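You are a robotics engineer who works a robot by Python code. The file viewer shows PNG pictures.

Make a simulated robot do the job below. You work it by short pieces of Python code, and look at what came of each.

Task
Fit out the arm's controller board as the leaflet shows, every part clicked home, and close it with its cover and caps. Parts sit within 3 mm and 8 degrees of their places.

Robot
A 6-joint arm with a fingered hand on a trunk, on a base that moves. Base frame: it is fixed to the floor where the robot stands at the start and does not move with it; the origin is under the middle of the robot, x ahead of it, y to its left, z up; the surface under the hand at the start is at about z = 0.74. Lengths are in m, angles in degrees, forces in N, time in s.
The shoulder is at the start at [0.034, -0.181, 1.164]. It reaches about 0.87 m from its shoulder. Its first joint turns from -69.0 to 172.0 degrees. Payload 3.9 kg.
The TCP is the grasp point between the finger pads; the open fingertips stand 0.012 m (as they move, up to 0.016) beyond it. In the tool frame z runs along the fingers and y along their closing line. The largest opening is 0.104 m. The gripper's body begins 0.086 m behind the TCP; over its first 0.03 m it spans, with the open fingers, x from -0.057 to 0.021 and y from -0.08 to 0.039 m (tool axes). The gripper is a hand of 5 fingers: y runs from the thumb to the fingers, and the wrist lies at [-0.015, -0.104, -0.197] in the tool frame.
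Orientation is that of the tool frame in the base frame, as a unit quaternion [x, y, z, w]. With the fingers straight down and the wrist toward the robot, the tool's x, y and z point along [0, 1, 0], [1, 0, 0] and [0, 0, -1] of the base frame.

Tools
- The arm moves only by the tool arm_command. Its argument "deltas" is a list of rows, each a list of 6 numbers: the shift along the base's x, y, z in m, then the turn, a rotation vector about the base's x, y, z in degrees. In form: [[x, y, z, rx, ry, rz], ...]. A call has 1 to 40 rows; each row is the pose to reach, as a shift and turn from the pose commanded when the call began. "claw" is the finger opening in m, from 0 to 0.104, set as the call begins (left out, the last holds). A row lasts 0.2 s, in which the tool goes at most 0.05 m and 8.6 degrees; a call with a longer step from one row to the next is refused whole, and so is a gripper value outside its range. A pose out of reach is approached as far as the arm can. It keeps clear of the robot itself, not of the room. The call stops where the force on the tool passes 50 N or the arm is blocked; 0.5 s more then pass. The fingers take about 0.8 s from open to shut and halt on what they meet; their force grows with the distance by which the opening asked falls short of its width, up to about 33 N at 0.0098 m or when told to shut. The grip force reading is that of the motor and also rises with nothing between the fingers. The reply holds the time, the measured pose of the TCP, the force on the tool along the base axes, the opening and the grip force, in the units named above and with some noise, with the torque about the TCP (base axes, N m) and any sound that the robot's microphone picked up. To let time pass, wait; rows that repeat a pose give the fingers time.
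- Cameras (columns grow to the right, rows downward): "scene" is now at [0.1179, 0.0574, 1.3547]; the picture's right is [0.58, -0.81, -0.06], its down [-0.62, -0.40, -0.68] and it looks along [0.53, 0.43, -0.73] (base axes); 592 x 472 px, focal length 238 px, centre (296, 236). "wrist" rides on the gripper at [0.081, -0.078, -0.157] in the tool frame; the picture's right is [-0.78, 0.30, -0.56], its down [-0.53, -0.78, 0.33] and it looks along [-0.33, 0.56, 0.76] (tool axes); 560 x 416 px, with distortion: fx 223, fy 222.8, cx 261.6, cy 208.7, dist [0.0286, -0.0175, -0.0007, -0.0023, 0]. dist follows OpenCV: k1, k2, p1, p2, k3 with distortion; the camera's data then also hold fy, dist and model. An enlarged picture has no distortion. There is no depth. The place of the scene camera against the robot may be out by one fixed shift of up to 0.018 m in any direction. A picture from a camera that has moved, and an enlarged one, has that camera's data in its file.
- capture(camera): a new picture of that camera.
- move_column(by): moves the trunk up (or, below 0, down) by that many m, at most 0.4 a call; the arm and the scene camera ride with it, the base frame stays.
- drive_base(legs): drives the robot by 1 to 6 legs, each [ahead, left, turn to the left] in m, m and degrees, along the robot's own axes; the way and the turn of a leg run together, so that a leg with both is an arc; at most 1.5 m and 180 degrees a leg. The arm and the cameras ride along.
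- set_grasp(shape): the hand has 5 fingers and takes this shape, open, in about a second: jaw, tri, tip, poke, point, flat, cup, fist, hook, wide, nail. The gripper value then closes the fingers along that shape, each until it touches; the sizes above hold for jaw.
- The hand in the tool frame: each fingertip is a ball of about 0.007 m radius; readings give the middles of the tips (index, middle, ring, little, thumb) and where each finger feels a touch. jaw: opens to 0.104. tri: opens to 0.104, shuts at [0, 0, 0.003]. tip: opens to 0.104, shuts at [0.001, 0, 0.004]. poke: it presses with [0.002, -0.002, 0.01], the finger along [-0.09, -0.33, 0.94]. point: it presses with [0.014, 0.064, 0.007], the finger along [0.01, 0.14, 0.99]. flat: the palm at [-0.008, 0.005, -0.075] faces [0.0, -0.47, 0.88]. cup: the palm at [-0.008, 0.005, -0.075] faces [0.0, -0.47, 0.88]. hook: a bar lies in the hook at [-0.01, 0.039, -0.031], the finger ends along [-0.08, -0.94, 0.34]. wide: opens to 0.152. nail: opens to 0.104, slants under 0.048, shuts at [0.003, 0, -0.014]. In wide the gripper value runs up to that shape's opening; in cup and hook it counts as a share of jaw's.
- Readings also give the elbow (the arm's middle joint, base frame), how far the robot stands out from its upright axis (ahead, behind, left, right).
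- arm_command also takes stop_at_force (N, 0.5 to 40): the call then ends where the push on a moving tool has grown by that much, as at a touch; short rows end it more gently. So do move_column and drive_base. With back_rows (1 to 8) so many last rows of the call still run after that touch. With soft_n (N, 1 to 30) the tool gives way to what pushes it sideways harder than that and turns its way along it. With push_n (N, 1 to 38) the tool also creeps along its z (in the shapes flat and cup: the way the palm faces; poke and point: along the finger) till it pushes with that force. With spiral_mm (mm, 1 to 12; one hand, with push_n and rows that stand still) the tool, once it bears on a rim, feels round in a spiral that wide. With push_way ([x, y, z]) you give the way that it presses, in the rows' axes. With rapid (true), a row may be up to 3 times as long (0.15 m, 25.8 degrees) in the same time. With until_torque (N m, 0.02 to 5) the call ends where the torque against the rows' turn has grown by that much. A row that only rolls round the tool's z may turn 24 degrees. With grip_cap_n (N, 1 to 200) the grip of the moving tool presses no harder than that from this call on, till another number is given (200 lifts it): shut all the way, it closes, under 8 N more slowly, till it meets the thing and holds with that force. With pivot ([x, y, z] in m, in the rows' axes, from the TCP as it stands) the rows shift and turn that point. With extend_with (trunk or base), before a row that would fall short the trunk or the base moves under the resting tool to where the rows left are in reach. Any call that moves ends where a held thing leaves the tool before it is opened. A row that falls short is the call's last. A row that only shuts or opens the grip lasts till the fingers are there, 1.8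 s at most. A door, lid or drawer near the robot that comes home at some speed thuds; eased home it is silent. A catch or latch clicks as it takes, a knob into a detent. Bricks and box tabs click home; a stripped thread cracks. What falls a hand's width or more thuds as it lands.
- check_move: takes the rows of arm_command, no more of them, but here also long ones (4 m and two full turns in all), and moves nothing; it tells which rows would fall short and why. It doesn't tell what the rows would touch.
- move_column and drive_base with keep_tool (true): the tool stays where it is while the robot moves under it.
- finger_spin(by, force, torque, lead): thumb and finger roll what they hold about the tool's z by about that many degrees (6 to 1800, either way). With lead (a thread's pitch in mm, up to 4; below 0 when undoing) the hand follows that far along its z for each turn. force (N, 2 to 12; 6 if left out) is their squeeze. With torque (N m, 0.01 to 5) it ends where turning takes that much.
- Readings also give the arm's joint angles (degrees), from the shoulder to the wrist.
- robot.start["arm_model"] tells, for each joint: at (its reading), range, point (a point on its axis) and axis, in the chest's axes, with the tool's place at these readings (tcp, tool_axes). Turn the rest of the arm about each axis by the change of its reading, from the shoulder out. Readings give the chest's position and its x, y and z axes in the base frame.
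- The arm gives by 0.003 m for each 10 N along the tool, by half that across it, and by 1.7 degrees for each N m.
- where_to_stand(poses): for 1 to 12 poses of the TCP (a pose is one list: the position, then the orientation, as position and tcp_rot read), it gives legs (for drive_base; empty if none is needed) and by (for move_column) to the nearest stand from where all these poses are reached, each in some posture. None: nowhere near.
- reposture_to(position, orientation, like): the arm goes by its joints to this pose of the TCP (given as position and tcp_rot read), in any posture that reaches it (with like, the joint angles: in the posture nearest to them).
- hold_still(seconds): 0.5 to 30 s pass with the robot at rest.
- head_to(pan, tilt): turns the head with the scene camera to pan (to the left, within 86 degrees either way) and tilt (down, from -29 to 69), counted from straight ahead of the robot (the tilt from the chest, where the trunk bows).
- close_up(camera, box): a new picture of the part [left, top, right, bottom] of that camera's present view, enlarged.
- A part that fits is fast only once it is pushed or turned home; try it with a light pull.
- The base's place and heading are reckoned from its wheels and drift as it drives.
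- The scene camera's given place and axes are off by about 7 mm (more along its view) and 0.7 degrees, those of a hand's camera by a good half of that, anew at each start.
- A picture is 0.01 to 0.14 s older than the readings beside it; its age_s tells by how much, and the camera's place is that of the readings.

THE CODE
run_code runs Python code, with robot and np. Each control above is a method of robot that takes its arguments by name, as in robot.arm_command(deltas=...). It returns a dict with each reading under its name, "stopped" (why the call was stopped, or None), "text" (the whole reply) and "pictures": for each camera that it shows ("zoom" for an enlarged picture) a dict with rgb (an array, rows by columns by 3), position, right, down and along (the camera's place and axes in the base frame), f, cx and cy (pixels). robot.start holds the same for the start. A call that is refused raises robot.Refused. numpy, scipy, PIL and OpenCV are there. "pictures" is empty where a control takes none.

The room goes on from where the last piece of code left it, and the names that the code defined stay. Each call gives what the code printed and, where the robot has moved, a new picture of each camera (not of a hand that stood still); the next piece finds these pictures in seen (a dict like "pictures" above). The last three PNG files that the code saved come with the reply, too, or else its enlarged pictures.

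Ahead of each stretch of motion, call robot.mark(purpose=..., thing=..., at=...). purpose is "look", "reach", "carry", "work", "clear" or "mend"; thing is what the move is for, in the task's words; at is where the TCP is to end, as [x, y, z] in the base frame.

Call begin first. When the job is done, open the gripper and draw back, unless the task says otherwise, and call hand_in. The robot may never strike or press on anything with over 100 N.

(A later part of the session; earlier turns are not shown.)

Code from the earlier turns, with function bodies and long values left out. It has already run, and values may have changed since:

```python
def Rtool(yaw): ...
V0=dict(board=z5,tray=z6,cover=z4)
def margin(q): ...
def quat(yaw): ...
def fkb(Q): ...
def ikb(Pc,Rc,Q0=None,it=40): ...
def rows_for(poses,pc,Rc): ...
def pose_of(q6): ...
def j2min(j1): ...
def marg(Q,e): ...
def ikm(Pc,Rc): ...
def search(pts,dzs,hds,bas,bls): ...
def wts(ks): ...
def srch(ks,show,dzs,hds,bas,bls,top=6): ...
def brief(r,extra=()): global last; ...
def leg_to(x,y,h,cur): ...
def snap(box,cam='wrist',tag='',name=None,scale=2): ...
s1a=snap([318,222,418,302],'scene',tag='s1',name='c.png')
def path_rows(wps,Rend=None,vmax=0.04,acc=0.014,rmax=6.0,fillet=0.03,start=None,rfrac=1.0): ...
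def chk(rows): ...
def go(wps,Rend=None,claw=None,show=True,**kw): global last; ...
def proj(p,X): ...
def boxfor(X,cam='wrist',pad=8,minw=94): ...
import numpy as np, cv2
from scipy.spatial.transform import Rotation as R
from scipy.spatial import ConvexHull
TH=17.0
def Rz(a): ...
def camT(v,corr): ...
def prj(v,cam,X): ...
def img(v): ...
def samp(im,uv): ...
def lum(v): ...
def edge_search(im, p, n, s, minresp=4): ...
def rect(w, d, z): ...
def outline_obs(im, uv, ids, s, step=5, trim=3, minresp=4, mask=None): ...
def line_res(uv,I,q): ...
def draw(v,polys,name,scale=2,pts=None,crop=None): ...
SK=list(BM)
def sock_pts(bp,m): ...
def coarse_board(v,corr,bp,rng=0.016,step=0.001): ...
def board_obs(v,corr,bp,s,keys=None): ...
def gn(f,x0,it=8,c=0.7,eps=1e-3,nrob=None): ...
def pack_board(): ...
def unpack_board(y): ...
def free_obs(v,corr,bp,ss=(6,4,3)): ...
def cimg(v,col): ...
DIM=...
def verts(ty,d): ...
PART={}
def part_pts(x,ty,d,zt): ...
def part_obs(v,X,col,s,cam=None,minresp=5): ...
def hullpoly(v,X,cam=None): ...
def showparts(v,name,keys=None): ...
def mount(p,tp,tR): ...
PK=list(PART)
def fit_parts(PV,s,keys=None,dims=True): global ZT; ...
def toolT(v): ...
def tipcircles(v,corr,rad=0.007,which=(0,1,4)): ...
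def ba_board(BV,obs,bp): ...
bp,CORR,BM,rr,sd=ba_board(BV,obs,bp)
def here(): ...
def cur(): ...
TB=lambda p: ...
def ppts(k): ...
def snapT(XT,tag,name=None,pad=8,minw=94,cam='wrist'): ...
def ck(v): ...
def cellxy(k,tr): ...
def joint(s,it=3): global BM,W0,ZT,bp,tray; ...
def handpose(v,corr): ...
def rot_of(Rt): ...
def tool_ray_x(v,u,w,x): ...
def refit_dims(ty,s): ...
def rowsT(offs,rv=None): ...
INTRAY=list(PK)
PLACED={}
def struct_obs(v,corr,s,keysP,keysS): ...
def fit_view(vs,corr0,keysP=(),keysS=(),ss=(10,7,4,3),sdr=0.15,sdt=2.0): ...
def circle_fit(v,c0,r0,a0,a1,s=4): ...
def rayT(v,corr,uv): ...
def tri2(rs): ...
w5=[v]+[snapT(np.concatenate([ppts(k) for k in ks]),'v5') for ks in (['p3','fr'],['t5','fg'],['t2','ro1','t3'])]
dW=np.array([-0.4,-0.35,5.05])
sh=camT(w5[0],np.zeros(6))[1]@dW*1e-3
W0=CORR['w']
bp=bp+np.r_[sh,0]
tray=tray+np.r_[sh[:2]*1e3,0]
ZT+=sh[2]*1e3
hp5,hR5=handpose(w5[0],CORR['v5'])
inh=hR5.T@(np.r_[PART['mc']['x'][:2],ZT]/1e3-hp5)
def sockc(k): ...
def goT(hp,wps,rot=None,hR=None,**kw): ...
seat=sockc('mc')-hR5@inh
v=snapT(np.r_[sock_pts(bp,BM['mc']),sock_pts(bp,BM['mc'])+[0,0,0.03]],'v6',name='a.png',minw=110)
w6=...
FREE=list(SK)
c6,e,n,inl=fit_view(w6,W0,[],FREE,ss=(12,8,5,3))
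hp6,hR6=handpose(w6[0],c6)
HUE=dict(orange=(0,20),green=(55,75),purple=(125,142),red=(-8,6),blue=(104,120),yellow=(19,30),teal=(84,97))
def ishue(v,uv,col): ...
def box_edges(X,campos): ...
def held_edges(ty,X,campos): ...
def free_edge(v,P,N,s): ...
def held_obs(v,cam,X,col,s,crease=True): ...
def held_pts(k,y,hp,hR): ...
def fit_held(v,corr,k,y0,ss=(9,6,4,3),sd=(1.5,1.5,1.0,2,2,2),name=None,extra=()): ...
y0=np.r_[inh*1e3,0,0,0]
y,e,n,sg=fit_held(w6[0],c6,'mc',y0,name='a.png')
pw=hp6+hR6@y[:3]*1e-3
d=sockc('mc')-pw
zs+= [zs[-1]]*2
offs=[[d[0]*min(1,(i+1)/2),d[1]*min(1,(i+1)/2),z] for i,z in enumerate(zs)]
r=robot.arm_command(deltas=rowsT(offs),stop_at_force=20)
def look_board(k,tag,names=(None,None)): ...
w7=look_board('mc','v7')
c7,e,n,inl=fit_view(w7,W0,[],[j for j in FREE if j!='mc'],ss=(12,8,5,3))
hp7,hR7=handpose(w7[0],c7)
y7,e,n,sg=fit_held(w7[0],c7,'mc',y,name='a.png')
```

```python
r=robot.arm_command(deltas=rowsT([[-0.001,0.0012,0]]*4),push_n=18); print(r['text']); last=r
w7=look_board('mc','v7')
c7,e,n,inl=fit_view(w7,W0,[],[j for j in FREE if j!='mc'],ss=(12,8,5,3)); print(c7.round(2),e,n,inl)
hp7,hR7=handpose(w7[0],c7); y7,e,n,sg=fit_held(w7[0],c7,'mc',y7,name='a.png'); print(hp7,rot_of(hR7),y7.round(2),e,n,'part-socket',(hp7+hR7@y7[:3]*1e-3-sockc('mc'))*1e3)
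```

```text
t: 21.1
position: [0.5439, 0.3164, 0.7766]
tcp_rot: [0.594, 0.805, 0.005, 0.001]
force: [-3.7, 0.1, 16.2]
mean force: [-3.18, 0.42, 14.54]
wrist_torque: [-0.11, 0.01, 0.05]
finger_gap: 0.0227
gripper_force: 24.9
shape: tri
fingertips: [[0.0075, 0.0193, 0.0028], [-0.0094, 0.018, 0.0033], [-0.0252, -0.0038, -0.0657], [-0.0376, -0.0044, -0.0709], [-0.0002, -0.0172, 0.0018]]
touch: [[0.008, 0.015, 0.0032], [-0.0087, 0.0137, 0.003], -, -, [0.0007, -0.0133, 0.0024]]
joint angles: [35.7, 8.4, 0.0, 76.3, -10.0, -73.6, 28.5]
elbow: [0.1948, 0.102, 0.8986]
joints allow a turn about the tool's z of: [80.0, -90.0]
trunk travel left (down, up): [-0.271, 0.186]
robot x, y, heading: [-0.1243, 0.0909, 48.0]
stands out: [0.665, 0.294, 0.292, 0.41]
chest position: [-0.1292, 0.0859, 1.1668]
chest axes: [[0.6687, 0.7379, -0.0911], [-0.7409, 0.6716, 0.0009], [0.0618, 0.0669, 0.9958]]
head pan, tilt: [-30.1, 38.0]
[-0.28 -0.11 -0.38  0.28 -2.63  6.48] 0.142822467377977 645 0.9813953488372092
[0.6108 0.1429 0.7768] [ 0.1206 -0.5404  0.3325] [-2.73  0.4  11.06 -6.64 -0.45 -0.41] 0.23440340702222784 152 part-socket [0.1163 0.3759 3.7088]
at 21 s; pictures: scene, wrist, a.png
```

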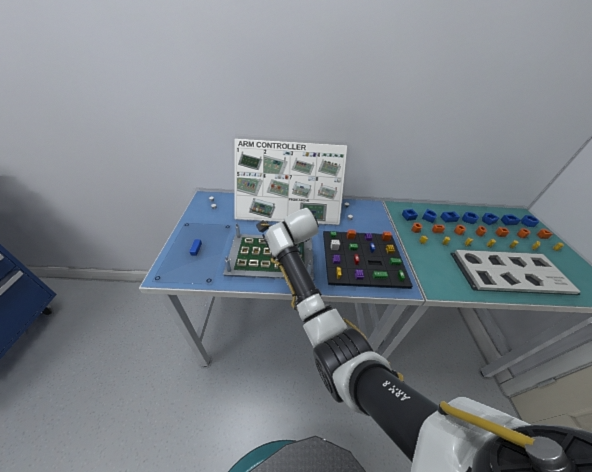

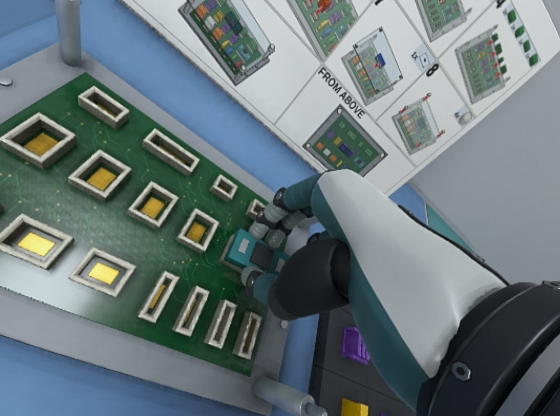

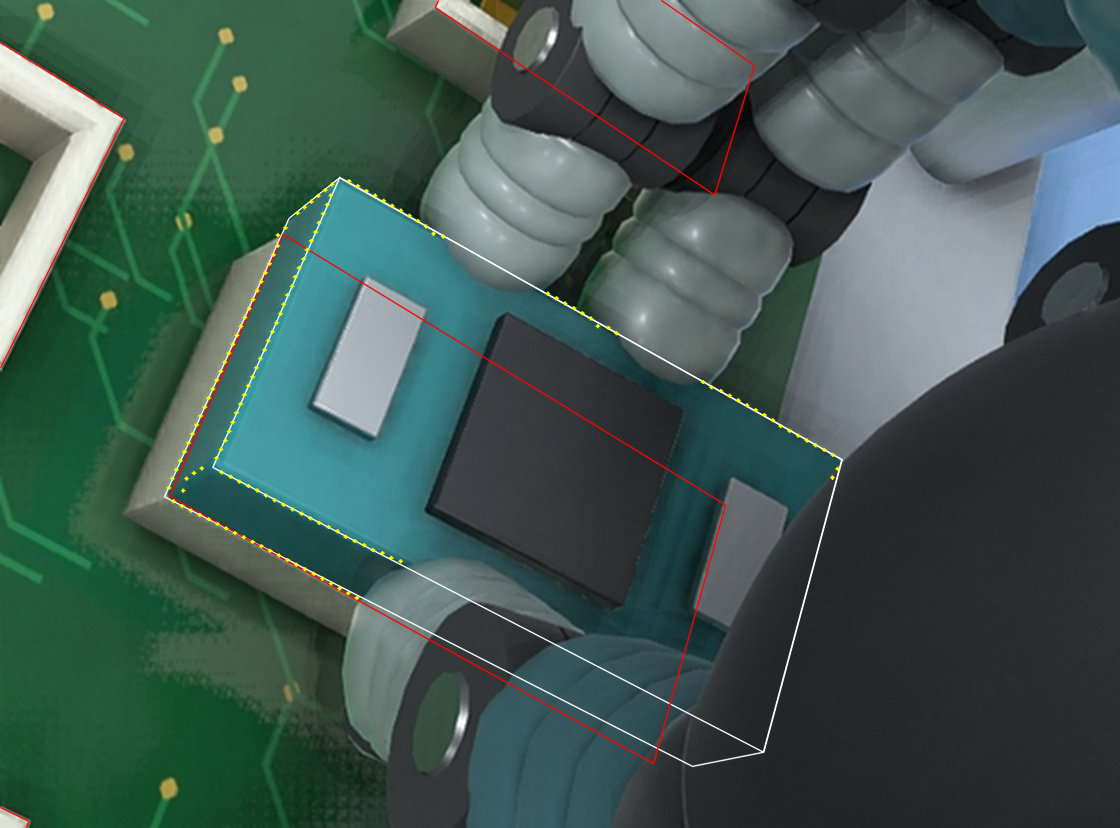

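```python
s5=snapT(ppts('mc'),'s1',cam='scene',minw=50,name='a.png')
v=snapT(sock_pts(bp,BM['d4']),'v7',minw=60,name=None); CORR['v7']=c7
cam=camT(v,c7); m=BM['d4']
def srect(k,inset,dz):
    m=BM[k].copy(); m[2:]-=2*inset*1e-3; return sock_pts(bp,m)+[0,0,dz*1e-3]
_=draw(v,[(prj(v,cam,srect('d4',0,0)),(255,0,0)),(prj(v,cam,srect('d4',3,-2)),(0,0,255)),(prj(v,cam,srect('d4',0,-9)),(255,255,0))],'b.png')
s6=snapT(sock_pts(bp,BM['mc']),'s1',cam='scene',minw=50,name='c.png')
```

```text
at 21 s; pictures: a.png, b.png, c.png
```

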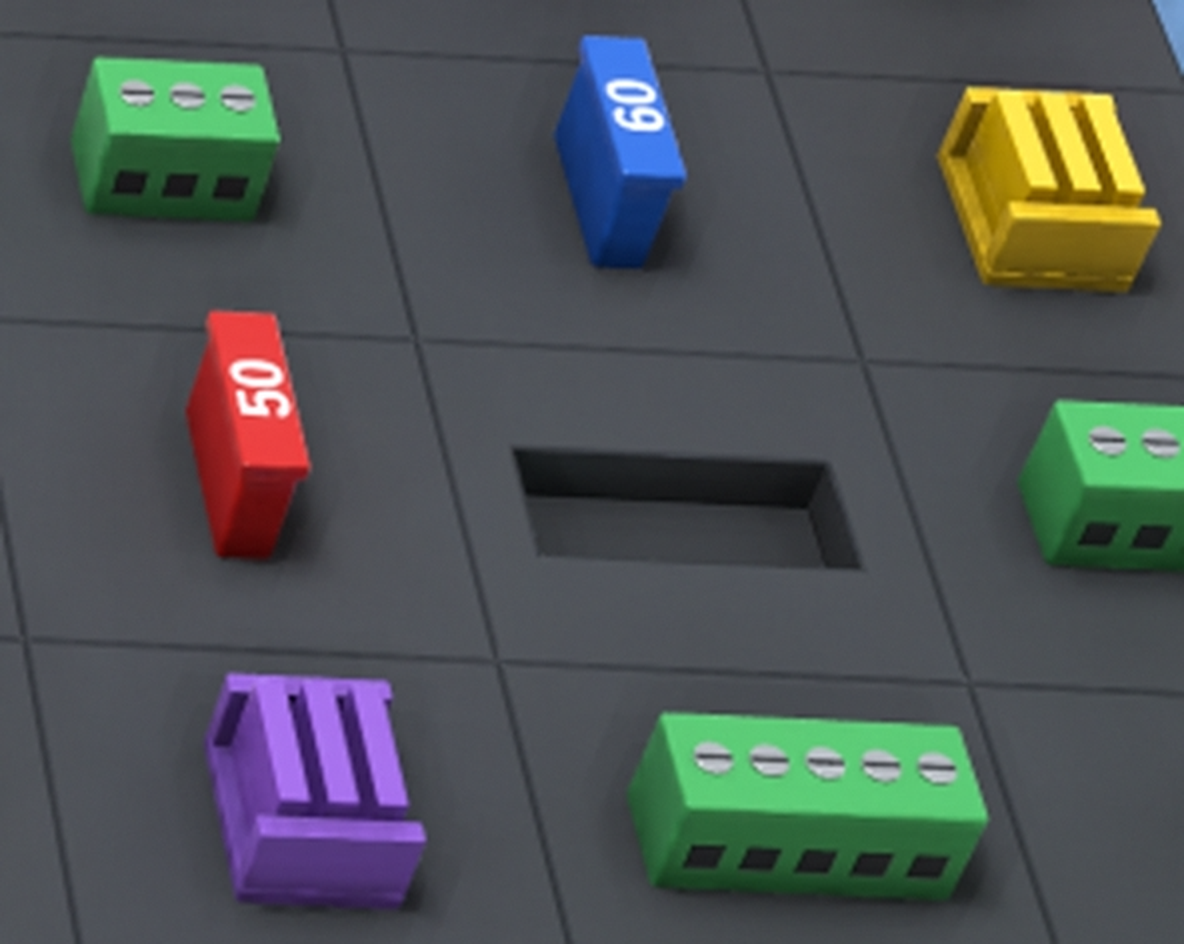

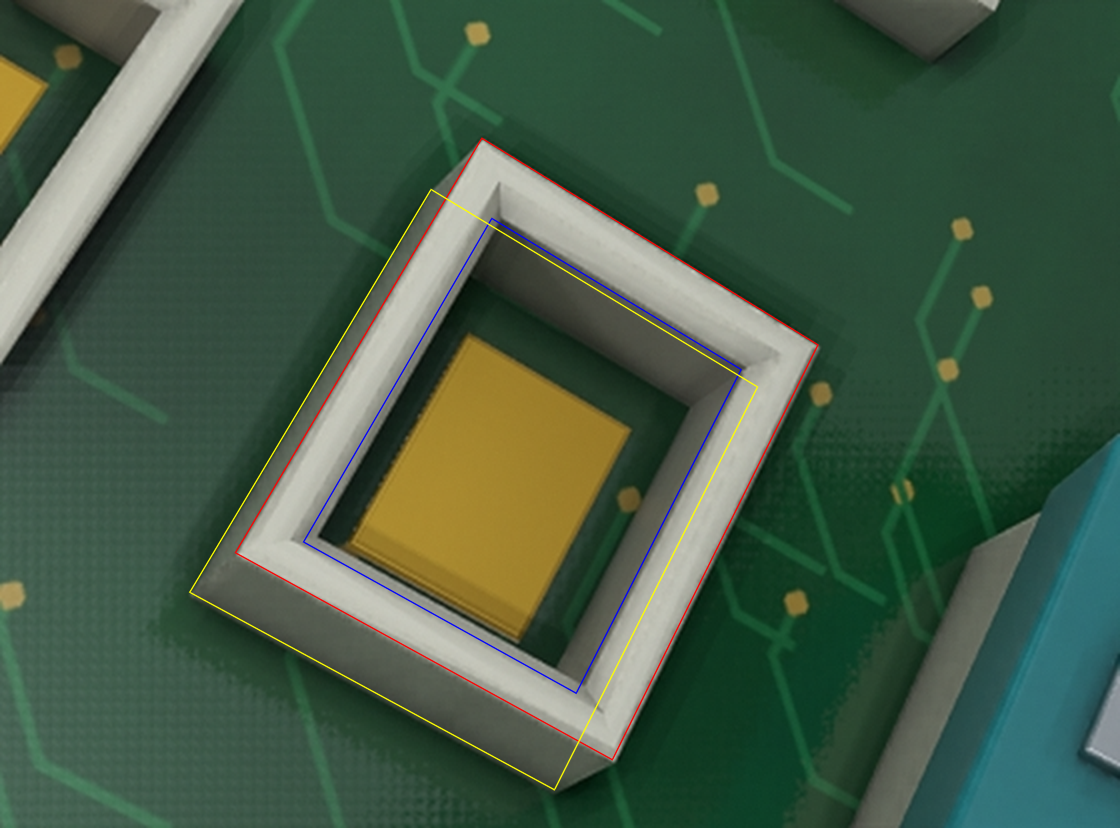

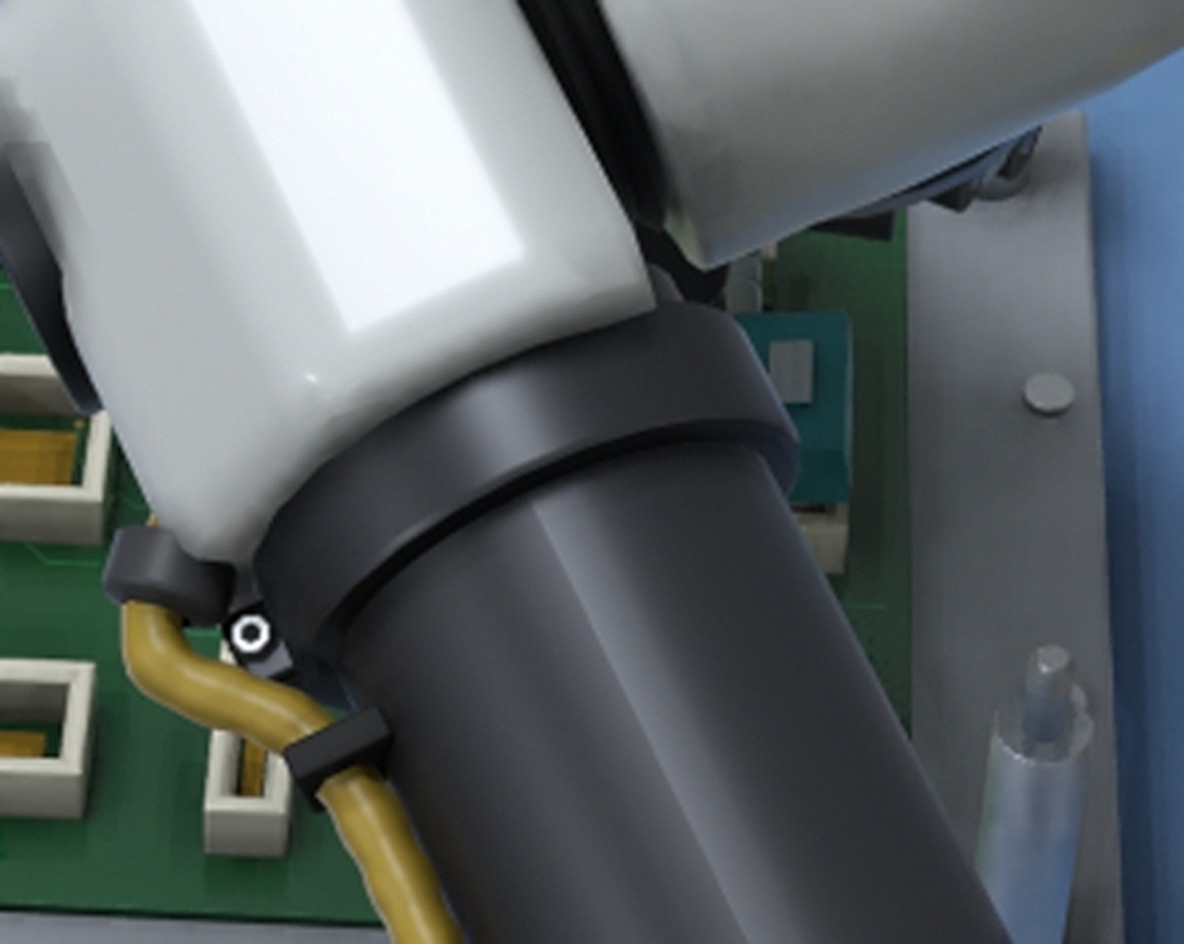

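```python
robot.mark(purpose='mend',thing='controller module, level it in the socket mouth',at=[float(x) for x in TB(hp7+[0,0,0.004])])
piv=TB(hR7@y7[:3]*1e-3)
rows=[]
for f,g in ((0.3,0),(0.6,0.1),(0.8,0.4),(0.93,0.75),(1,1),(1,1)):
    rows.append([float(x) for x in np.r_[TB([0.0018*f,0.0008*f,0.0145*f]),TB([6.5*g,0,0])]])
r=robot.arm_command(deltas=rows,pivot=[float(x) for x in piv]); brief(r)
def measure(k,sk,y0,tag='m',name='a.png',sd=(1.5,1.5,1.0,2,2,2),ss=(9,6,4,3)):
    vs=look_board(sk,tag)
    c,e,n,inl=fit_view(vs,W0,[],[j for j in FREE if j!=sk],ss=(12,8,5,3),sdt=2.5)
    hp,hR=handpose(vs[0],c); y,e2,n2,sg=fit_held(vs[0],c,k,y0,name=name,sd=sd,ss=ss)
    Rp=held_pts(k,y,hp,hR)[1]; tilt=np.degrees(R.from_matrix(Rp@Rz(-bp[3])).as_rotvec())
    plug=hp+hR@y[:3]*1e-3+Rp@[0,0,-0.008]
    err=(hp+hR@y[:3]*1e-3-sockc(sk))*1e3
    print('view',c.round(2),round(e,2),n,round(inl,2),'| hand',hp,rot_of(hR).round(1)); print('   held',y.round(2),round(e2,2),n2,'| body-socket',err.round(2),'plug',((plug-sockc(sk))*1e3).round(2),'tilt',tilt.round(1))
    return dict(hp=hp,hR=hR,y=y,err=err,plug=(plug-sockc(sk))*1e3,tilt=tilt,vs=vs,c=c)
m=measure('mc','mc',y7)
```

```text
t 22.5 T [0.6117 0.1414 0.78  ] rot [ 6.5  0.3 -0.1] F [-0.1, -1.1, -3.9] gap 0.0217 gf 25.3 q [33.7, 11.4, 0.0, 80.5, -2.1, -73.8, 30.7] stop None
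    touch : [[0.0082, 0.0148, 0.0039], [-0.0082, 0.0148, 0.0026], None, None, [-0.001, -0.012, 0.0018]]
    joints allow a turn about the tool's z of : [80.0, -90.0]
view [-0.26 -0.13 -0.35  1.57 -3.98  7.02] 0.13 667 0.98 | hand [0.6108 0.1408 0.7787] [6.4 0.2 0. ]
   held [-2.32  0.3  11.99 -4.42 -0.1   1.26] 0.25 154 | body-socket [-0.16 -0.04  4.45] plug [-0.17  0.24 -3.55] tilt [2.  0.1 1. ]
at 22 s; pictures: scene, wrist, a.png
```

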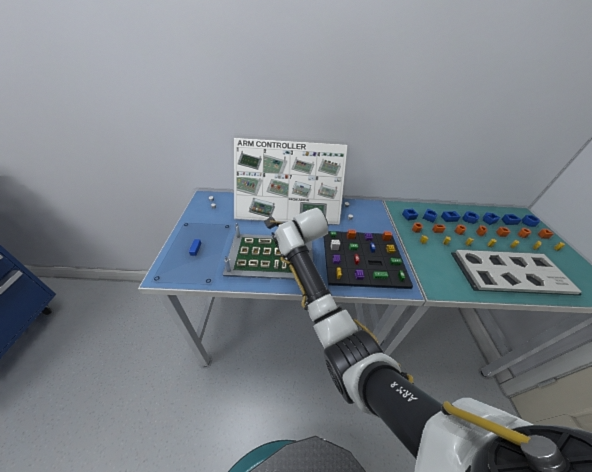

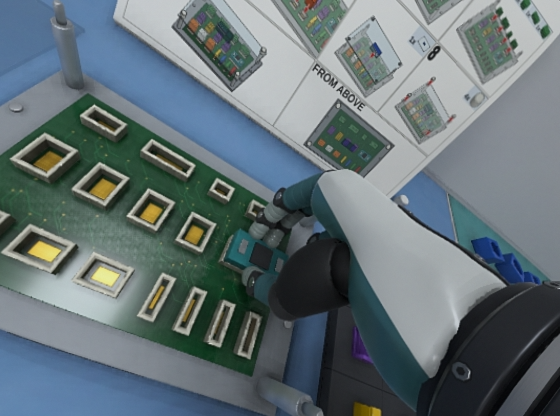

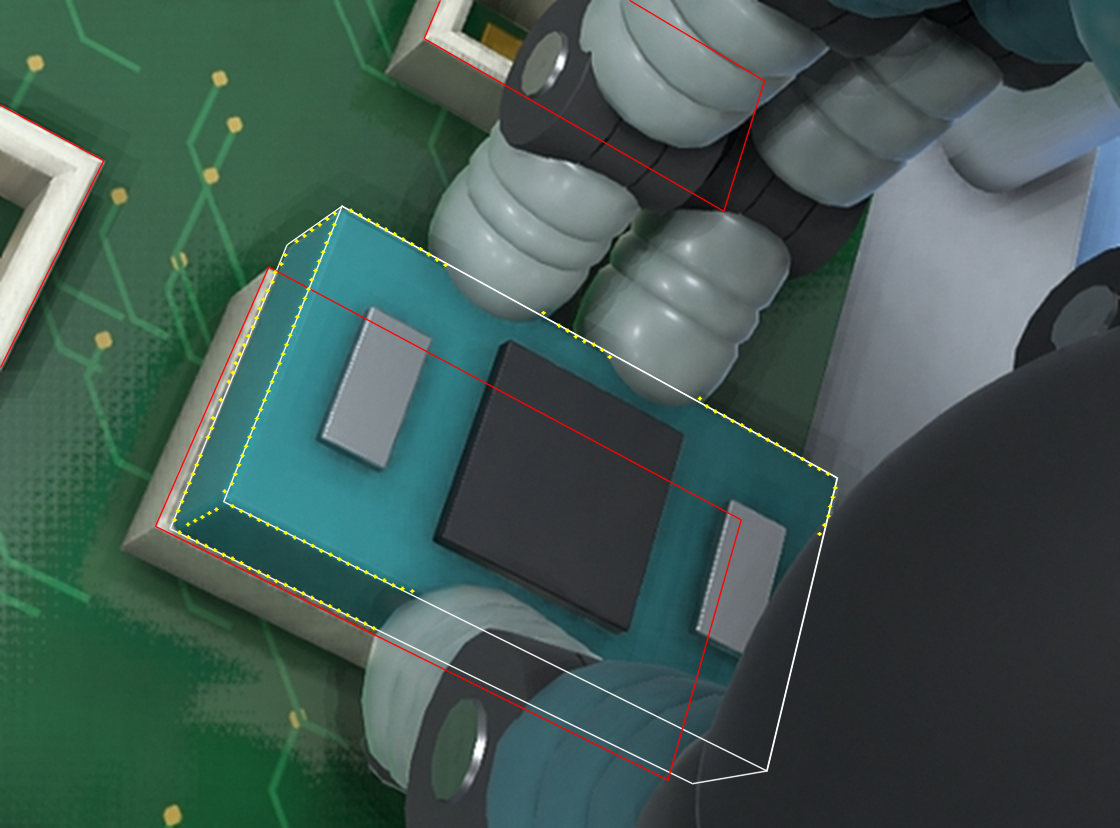

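```python
robot.mark(purpose='work',thing='controller module, press it home',at=[float(x) for x in TB(m['hp']+[0,0,-0.0045])])
piv=TB(m['hR']@m['y'][:3]*1e-3)
rows=[[float(x) for x in np.r_[TB([0,0,-z]),TB([-2*min(1,z/0.004),0,0])]] for z in (0.002,0.004,0.006,0.008,0.010,0.012,0.014,0.016,0.016,0.016)]
r=robot.arm_command(deltas=rows,pivot=[float(x) for x in piv],stop_at_force=22); print(r['text']); last=r
m=measure('mc','mc',m['y'])
```

```text
t: 24.6
position: [0.5434, 0.3164, 0.7753]
tcp_rot: [0.594, 0.803, 0.026, -0.032]
force: [-5.6, -3.9, 12.7]
mean force: [-5.98, -2.8, 13.1]
wrist_torque: [-0.07, 0.05, -0.01]
finger_gap: 0.0216
gripper_force: 25.1
shape: tri
fingertips: [[0.0084, 0.0182, 0.0032], [-0.0102, 0.0192, 0.003], [-0.0252, -0.0038, -0.0657], [-0.0376, -0.0044, -0.0709], [-0.0009, -0.0184, 0.0026]]
touch: [[0.0078, 0.0129, 0.0033], [-0.0104, 0.0142, 0.0033], -, -, [-0.001, -0.0127, 0.002]]
joint angles: [34.6, 10.3, 0.0, 77.7, -4.7, -72.5, 30.2]
elbow: [0.2013, 0.0935, 0.8928]
joints allow a turn about the tool's z of: [80.0, -90.0]
trunk travel left (down, up): [-0.271, 0.186]
robot x, y, heading: [-0.1243, 0.0909, 48.0]
stands out: [0.663, 0.294, 0.292, 0.417]
chest position: [-0.1293, 0.0855, 1.1667]
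chest axes: [[0.6688, 0.7379, -0.0907], [-0.7409, 0.6716, 0.0013], [0.0618, 0.0663, 0.9959]]
head pan, tilt: [-30.1, 38.0]
heard: snap
view [-0.28 -0.07 -0.33  0.78 -4.38  7.44] 0.14 659 0.98 | hand [0.6118 0.1424 0.7744] [ 4.8 -0.2 -0. ]
   held [-3.21 -0.61 11.38 -4.46 -0.11  0.87] 0.2 155 | body-socket [0.04 0.25 0.75] plug [ 0.09  0.3  -7.25] tilt [ 0.3 -0.4  0.5]
at 25 s; pictures: scene, wrist, a.png
```

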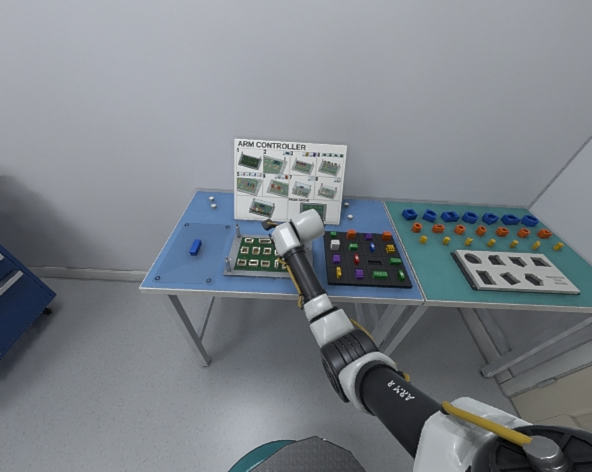

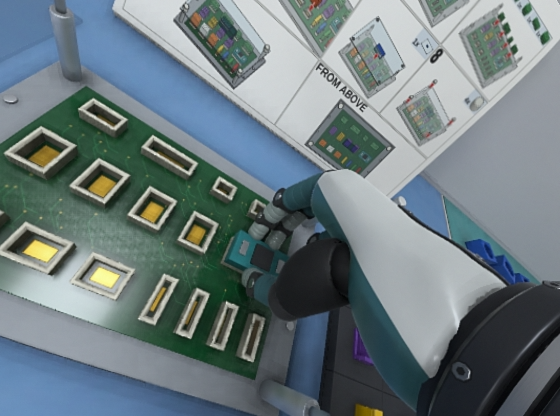

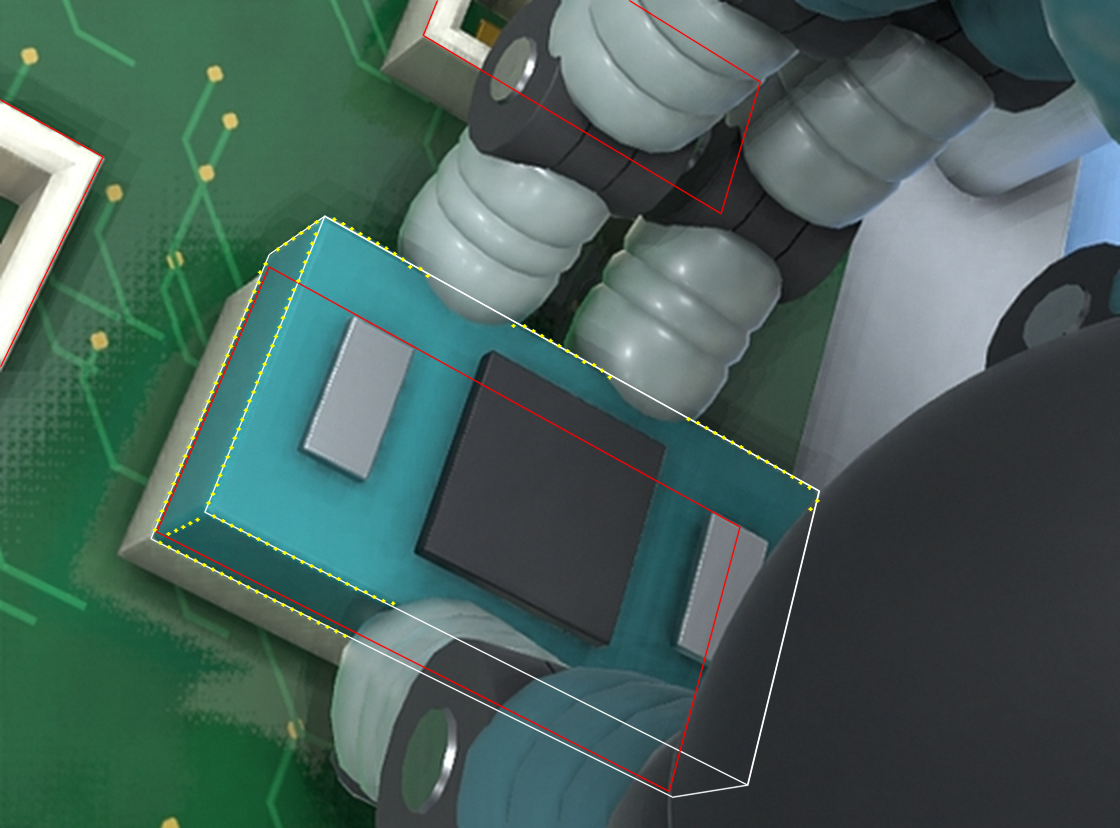

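```python
def cmdpose(n=6):
    """commanded TCP (table frame), from check_move's fingertips with sub-mm offsets"""
    A=[]; key='fingertips at the last pose, as now bent (base frame)'
    for i in range(n):
        o=np.ones(3)*i/n*1e-3
        t=np.array(robot.check_move(deltas=[[float(x) for x in np.r_[o,0,0,0]]])[key]); A.append(t-o)
    T=np.mean(A,0)@Rz(-TH).T; L=np.array(last['fingertips'])
    a,b=L-L.mean(0),T-T.mean(0); Rr=R.align_vectors(b,a)[0].as_matrix()
    return T.mean(0)-Rr@L.mean(0),Rr,np.abs(b-a@Rr.T).max()
cp_,cR_,e=cmdpose(); print(cp_,rot_of(cR_),e,m['hp'])
r=robot.arm_command(deltas=rowsT([[0,0,0.005],[0,0,0.010],[0,0,0.014],[0,0,0.0155],[0,0,0.0155]])); brief(r)
m=measure('mc','mc',m['y'])
cp_,cR_,e=cmdpose(); print(cp_,rot_of(cR_),e)
```

```text
[0.6115 0.1424 0.7647] [ 4.2356  0.1694 -0.1439] 0.0008813707223990219 [0.6118 0.1424 0.7744]
t 25.8 T [0.6122 0.1419 0.7764] rot [ 4.6  0.5 -0.1] F [-0.4, -0.3, -7.3] gap 0.021 gf 25.0 q [34.4, 10.4, 0.0, 79.3, -4.5, -74.3, 30.1] stop None
    touch : [[0.008, 0.0146, 0.0041], [-0.0099, 0.0153, 0.003], None, None, [-0.0015, -0.0127, 0.0036]]
    joints allow a turn about the tool's z of : [80.0, -90.0]
view [-0.29 -0.11 -0.2   0.96 -4.05  6.55] 0.15 675 0.97 | hand [0.611  0.1418 0.7769] [ 4.6  0.4 -0.1]
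   held [-2.68 -0.03 12.42 -3.24 -0.36  0.47] 0.25 156 | body-socket [-0.31  0.32  2.26] plug [-0.32  0.5  -5.74] tilt [1.3 0.  0.1]
[0.6115 0.1426 0.7804] [ 4.3437 -0.142   0.6068] 0.0009319478927351868
at 26 s; pictures: scene, wrist, a.png
```

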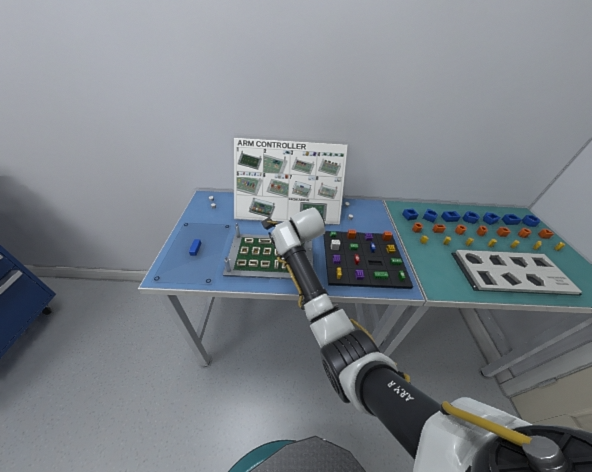

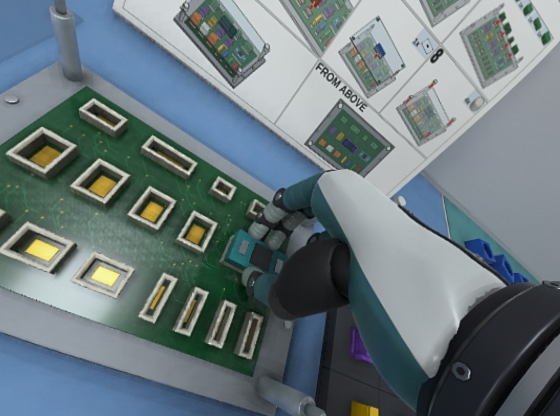

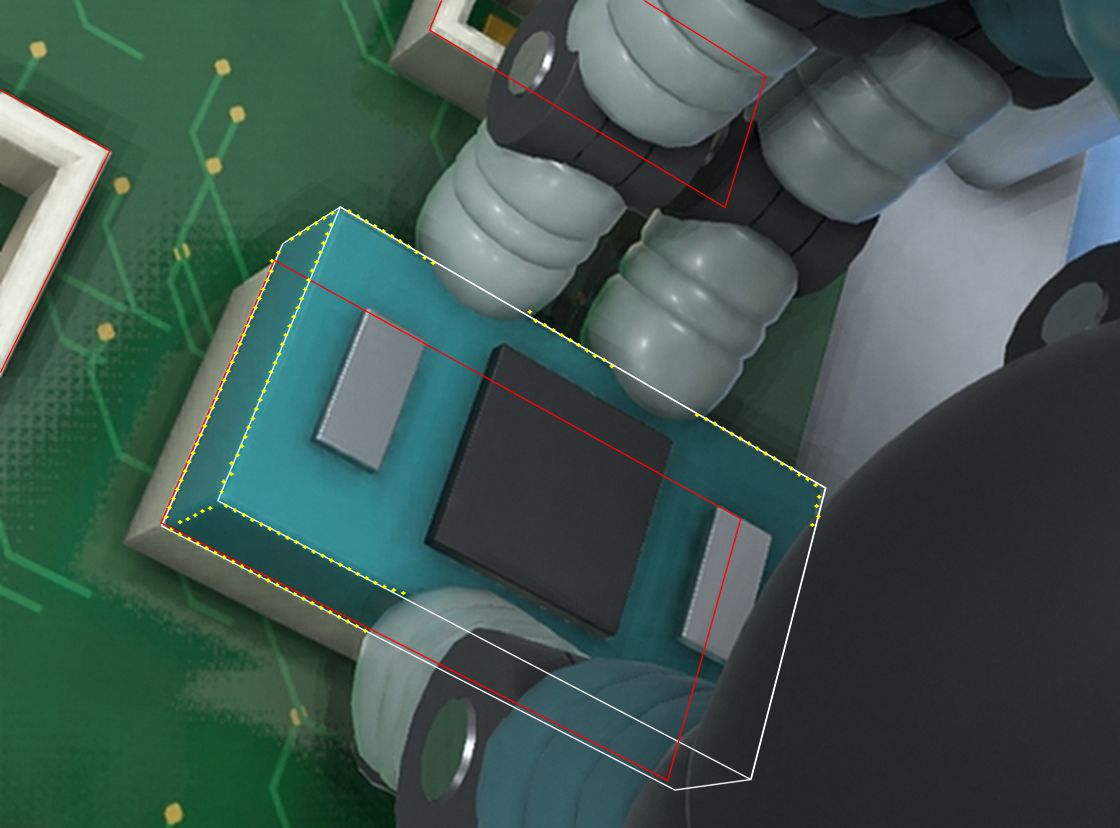

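```python
r=robot.arm_command(deltas=rowsT([[0,0,-0.003],[0,0,-0.0055],[0,0,-0.0055],[0,0,-0.0055]])); brief(r)
m=measure('mc','mc',m['y'])
cp_,cR_,e=cmdpose(); print(cp_,rot_of(cR_),e)
```

```text
t 26.6 T [0.6125 0.1419 0.7759] rot [ 4.6  0.1 -0.2] F [-1.6, -1.3, 0.6] gap 0.0211 gf 24.5 q [34.5, 10.4, 0.0, 78.7, -4.5, -73.6, 30.2] stop None
    mean force : [-2.23, -1.68, 0.31]
    touch : [[0.0084, 0.0145, 0.0044], [-0.0095, 0.0137, 0.0036], None, None, [-0.0004, -0.0124, 0.0037]]
    joints allow a turn about the tool's z of : [80.0, -90.0]
view [-0.23 -0.06 -0.26  0.59 -4.34  6.44] 0.13 673 0.98 | hand [0.6112 0.1419 0.7764] [ 4.7  0.2 -0.1]
   held [-2.89  0.13 12.51 -2.94 -0.04  0.69] 0.24 153 | body-socket [0.09 0.2  1.63] plug [ 0.07  0.45 -6.37] tilt [1.8 0.1 0.3]
[0.6115 0.1426 0.7749] [ 4.3437 -0.142   0.6068] 0.0009319478927351868
at 27 s; pictures: scene, wrist, a.png
```

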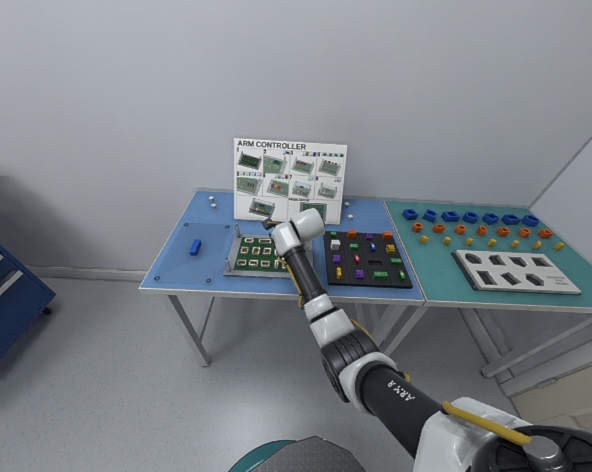

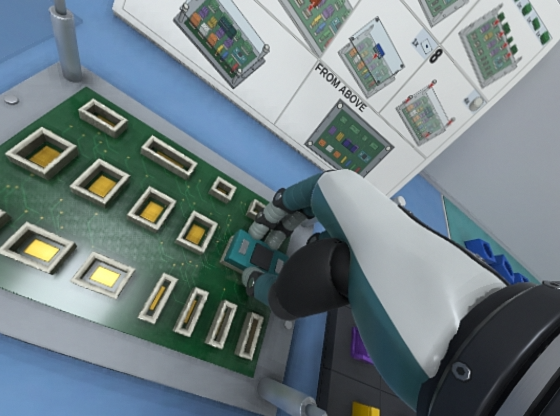

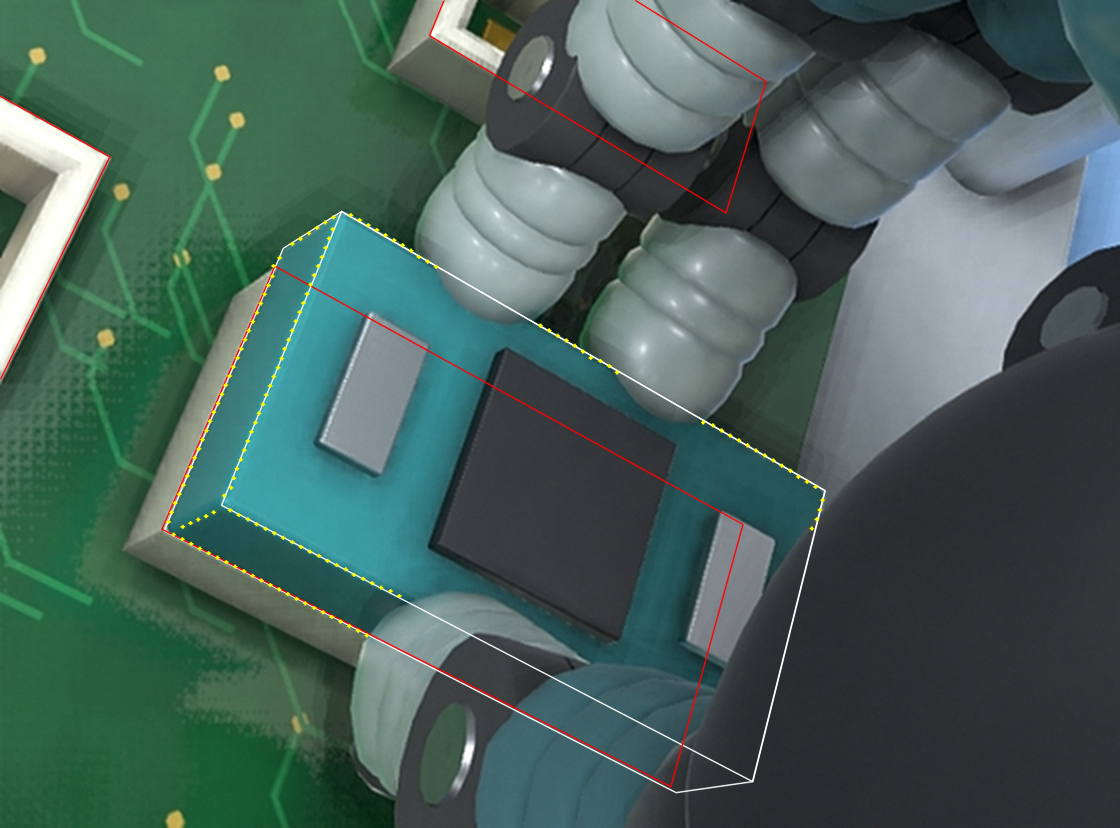

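```python
rows=rowsT([[-0.001*z/0.016,-0.001*z/0.016,-z] for z in (0.003,0.006,0.009,0.012,0.014,0.016,0.016,0.016)])
r=robot.arm_command(deltas=rows,stop_at_force=28); brief(r)
m=measure('mc','mc',m['y'])
cp_,cR_,e=cmdpose(); print(cp_,rot_of(cR_),e)
s6=snapT(sock_pts(bp,BM['mc']),'s1',cam='scene',minw=50,name='c.png')
```

```text
t 28.4 T [0.6121 0.1432 0.7743] rot [ 5.  -0.7  0. ] F [-3.3, -0.3, 20.0] gap 0.022 gf 25.0 q [34.1, 10.4, 0.0, 78.0, -4.7, -71.8, 30.5] stop None
    mean force : [-3.32, 0.34, 20.89]
    touch : [[0.0078, 0.0141, 0.0031], [-0.0095, 0.0134, 0.0031], None, None, [-0.0006, -0.0129, 0.0031]]
    joints allow a turn about the tool's z of : [80.0, -90.0]
view [-0.25 -0.13 -0.27  1.07 -4.06  5.81] 0.13 665 0.99 | hand [0.6114 0.1421 0.7738] [ 5.  -0.7 -0. ]
   held [-3.22  0.15 11.58 -4.51  0.13  0.49] 0.28 156 | body-socket [ 0.49  0.06 -0.08] plug [ 0.57  0.12 -8.08] tilt [ 0.4 -0.6  0.2]
[0.6109 0.1415 0.759 ] [ 4.2194 -0.2962 -0.0676] 0.0007850651769986741
at 28 s; pictures: scene, wrist, a.png, c.png
```

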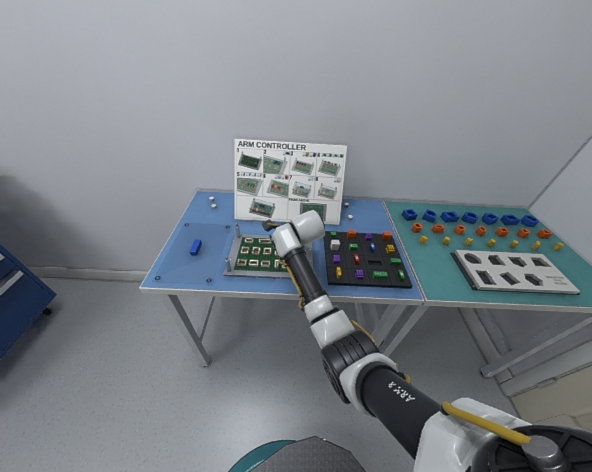

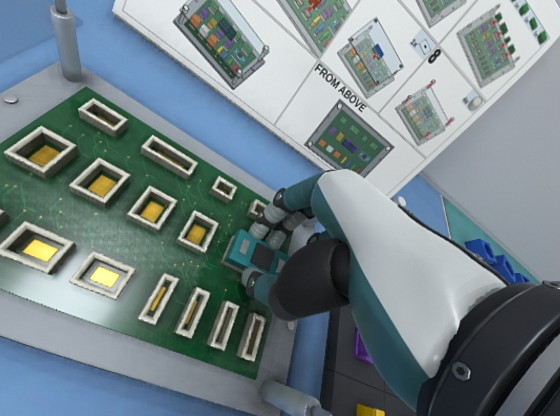

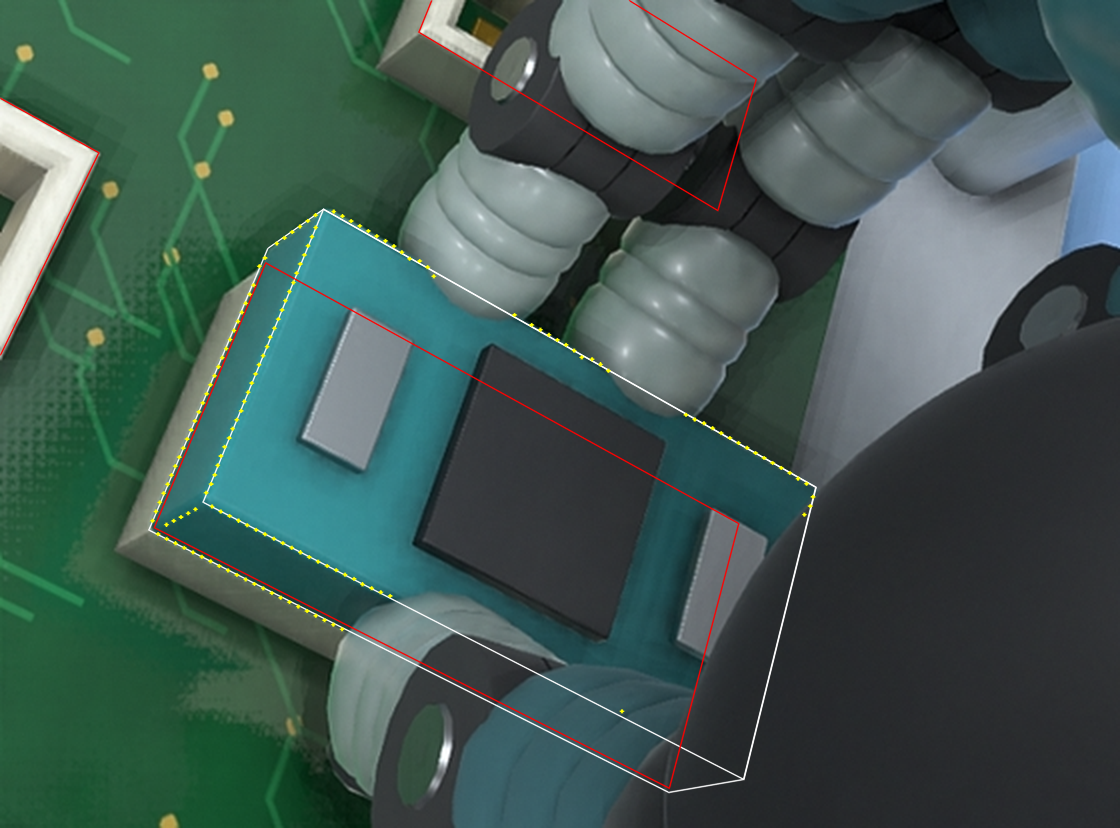

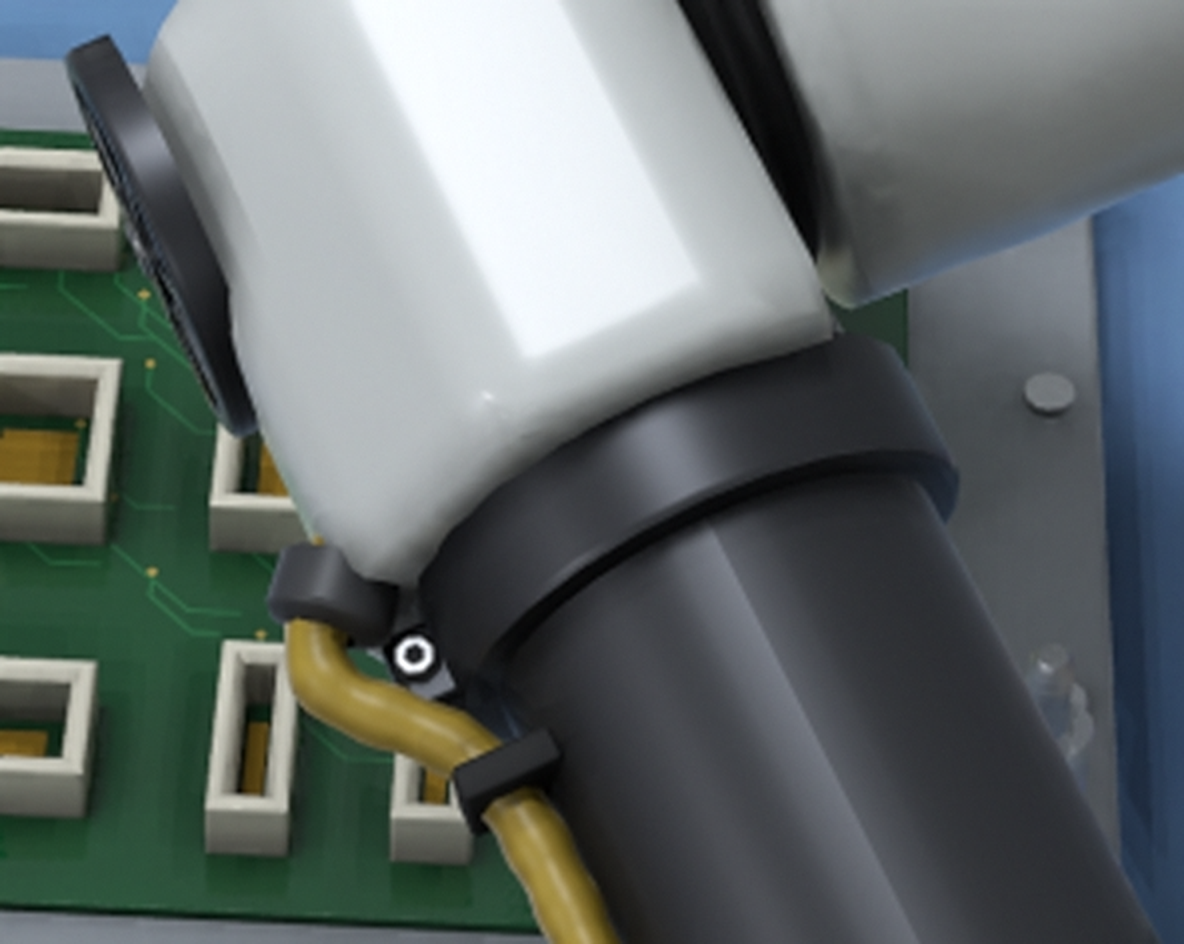

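```python
r=robot.arm_command(deltas=rowsT([[0,0,0.007],[0,0,0.0125],[0,0,0.0128]])); brief(r)
FREE.remove('mc'); PLACED['mc']='mc'
YAW=0.29
def graspT(k,inh,yaw=0.0):
    Rt=Rtool(YAW+yaw); return np.r_[PART[k]['x'][:2],ZT]/1e3-Rt@np.array(inh)*1e-3,Rt
CMDLOG=[]
def look_tray(k,tag='g',name='a.png'):
    c=ppts(k).mean(0); others=sorted([j for j in INTRAY if j!=k and PART[j]['x'][1]>PART[k]['x'][1]-20],key=lambda j:np.linalg.norm(ppts(j).mean(0)-c))
    vs=[snapT(ppts(k),tag,minw=110)]+[snapT(ppts(j),tag) for j in others[:5]]
    return vs
def measure_pick(k,name='a.png',keys=None):
    vs=look_tray(k)
    c,e,n,inl=fit_view(vs,W0,keys or INTRAY,[],ss=(12,8,5,3),sdt=2.5)
    hp,hR=handpose(vs[0],c); inh=hR.T@(np.r_[PART[k]['x'][:2],ZT]/1e3-hp)*1e3; cp_,cR_,_=cmdpose()
    print('view',c.round(2),round(e,2),n,round(inl,2),'| hand',hp,rot_of(hR).round(1),'part in tool',inh.round(2),'hand-cmd',((hp-cp_)*1e3).round(1))
    CMDLOG.append((hp,cp_))
    if name: draw(vs[0],[(u,(255,0,0)) for u in tipcircles(vs[0],W0)]+[(hullpoly(vs[0],ppts(j),camT(vs[0],c)),(255,255,255)) for j in INTRAY],name)
    return dict(hp=hp,hR=hR,inh=inh,vs=vs,c=c)
def cmdrot():
    return here()[1]
g,Rg=graspT('p4',[0.4,0.7,13.2])
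robot.mark(purpose='reach',thing='purple driver in the tray',at=[float(x) for x in TB(g)])
cp_,cR_,_=cmdpose(); hR=cmdrot()
r=goT(cp_,[cp_+[0,0,0.07],[g[0],g[1],0.845],g+[0,0,0.001]],rot=Rg,hR=hR,fillet=[0.05,0.05],claw=0.038,rfrac=0.7)
print(r['fingertips'])
mp=measure_pick('p4')
sb=snapT(sock_pts(bp,BM['mc']),'s1',cam='scene',minw=50,name='b.png')
```

```text
t 29.2 T [0.6112 0.1426 0.7762] rot [ 4.8  0.  -0.1] F [-1.8, 1.1, 5.1] gap 0.0218 gf 25.0 q [34.2, 10.5, 0.0, 78.8, -4.4, -73.2, 30.2] stop None
    touch : [[0.0083, 0.0141, 0.0035], [-0.011, 0.0143, 0.0027], None, None, [-0.0007, -0.013, 0.0029]]
    joints allow a turn about the tool's z of : [80.0, -90.0]
t 32.4 T [ 0.7094 -0.1351  0.7687] rot [-0.1  0.2  0.2] F [0.4, -0.2, 0.2] gap 0.0385 gf 0.1 q [43.3, 39.2, 0.0, 47.4, 25.8, -55.5, 6.2] stop None
    joints allow a turn about the tool's z of : [50.0, -20.0]
[[0.0078, 0.0256, 0.0041], [-0.0094, 0.0264, 0.0037], [-0.0246, -0.0069, -0.055], [-0.0358, -0.0081, -0.0623], [0.0, -0.0266, 0.0019]]
view [-0.14  0.02 -0.18  1.02 -4.35  6.31] 0.47 377 0.69 | hand [ 0.7081 -0.1353  0.7692] [-0.1 -0.   0.4] part in tool [ 1.63  0.35 14.04] hand-cmd [ 0.5 -1.3  0. ]
at 32 s; pictures: scene, wrist, a.png, b.png
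```

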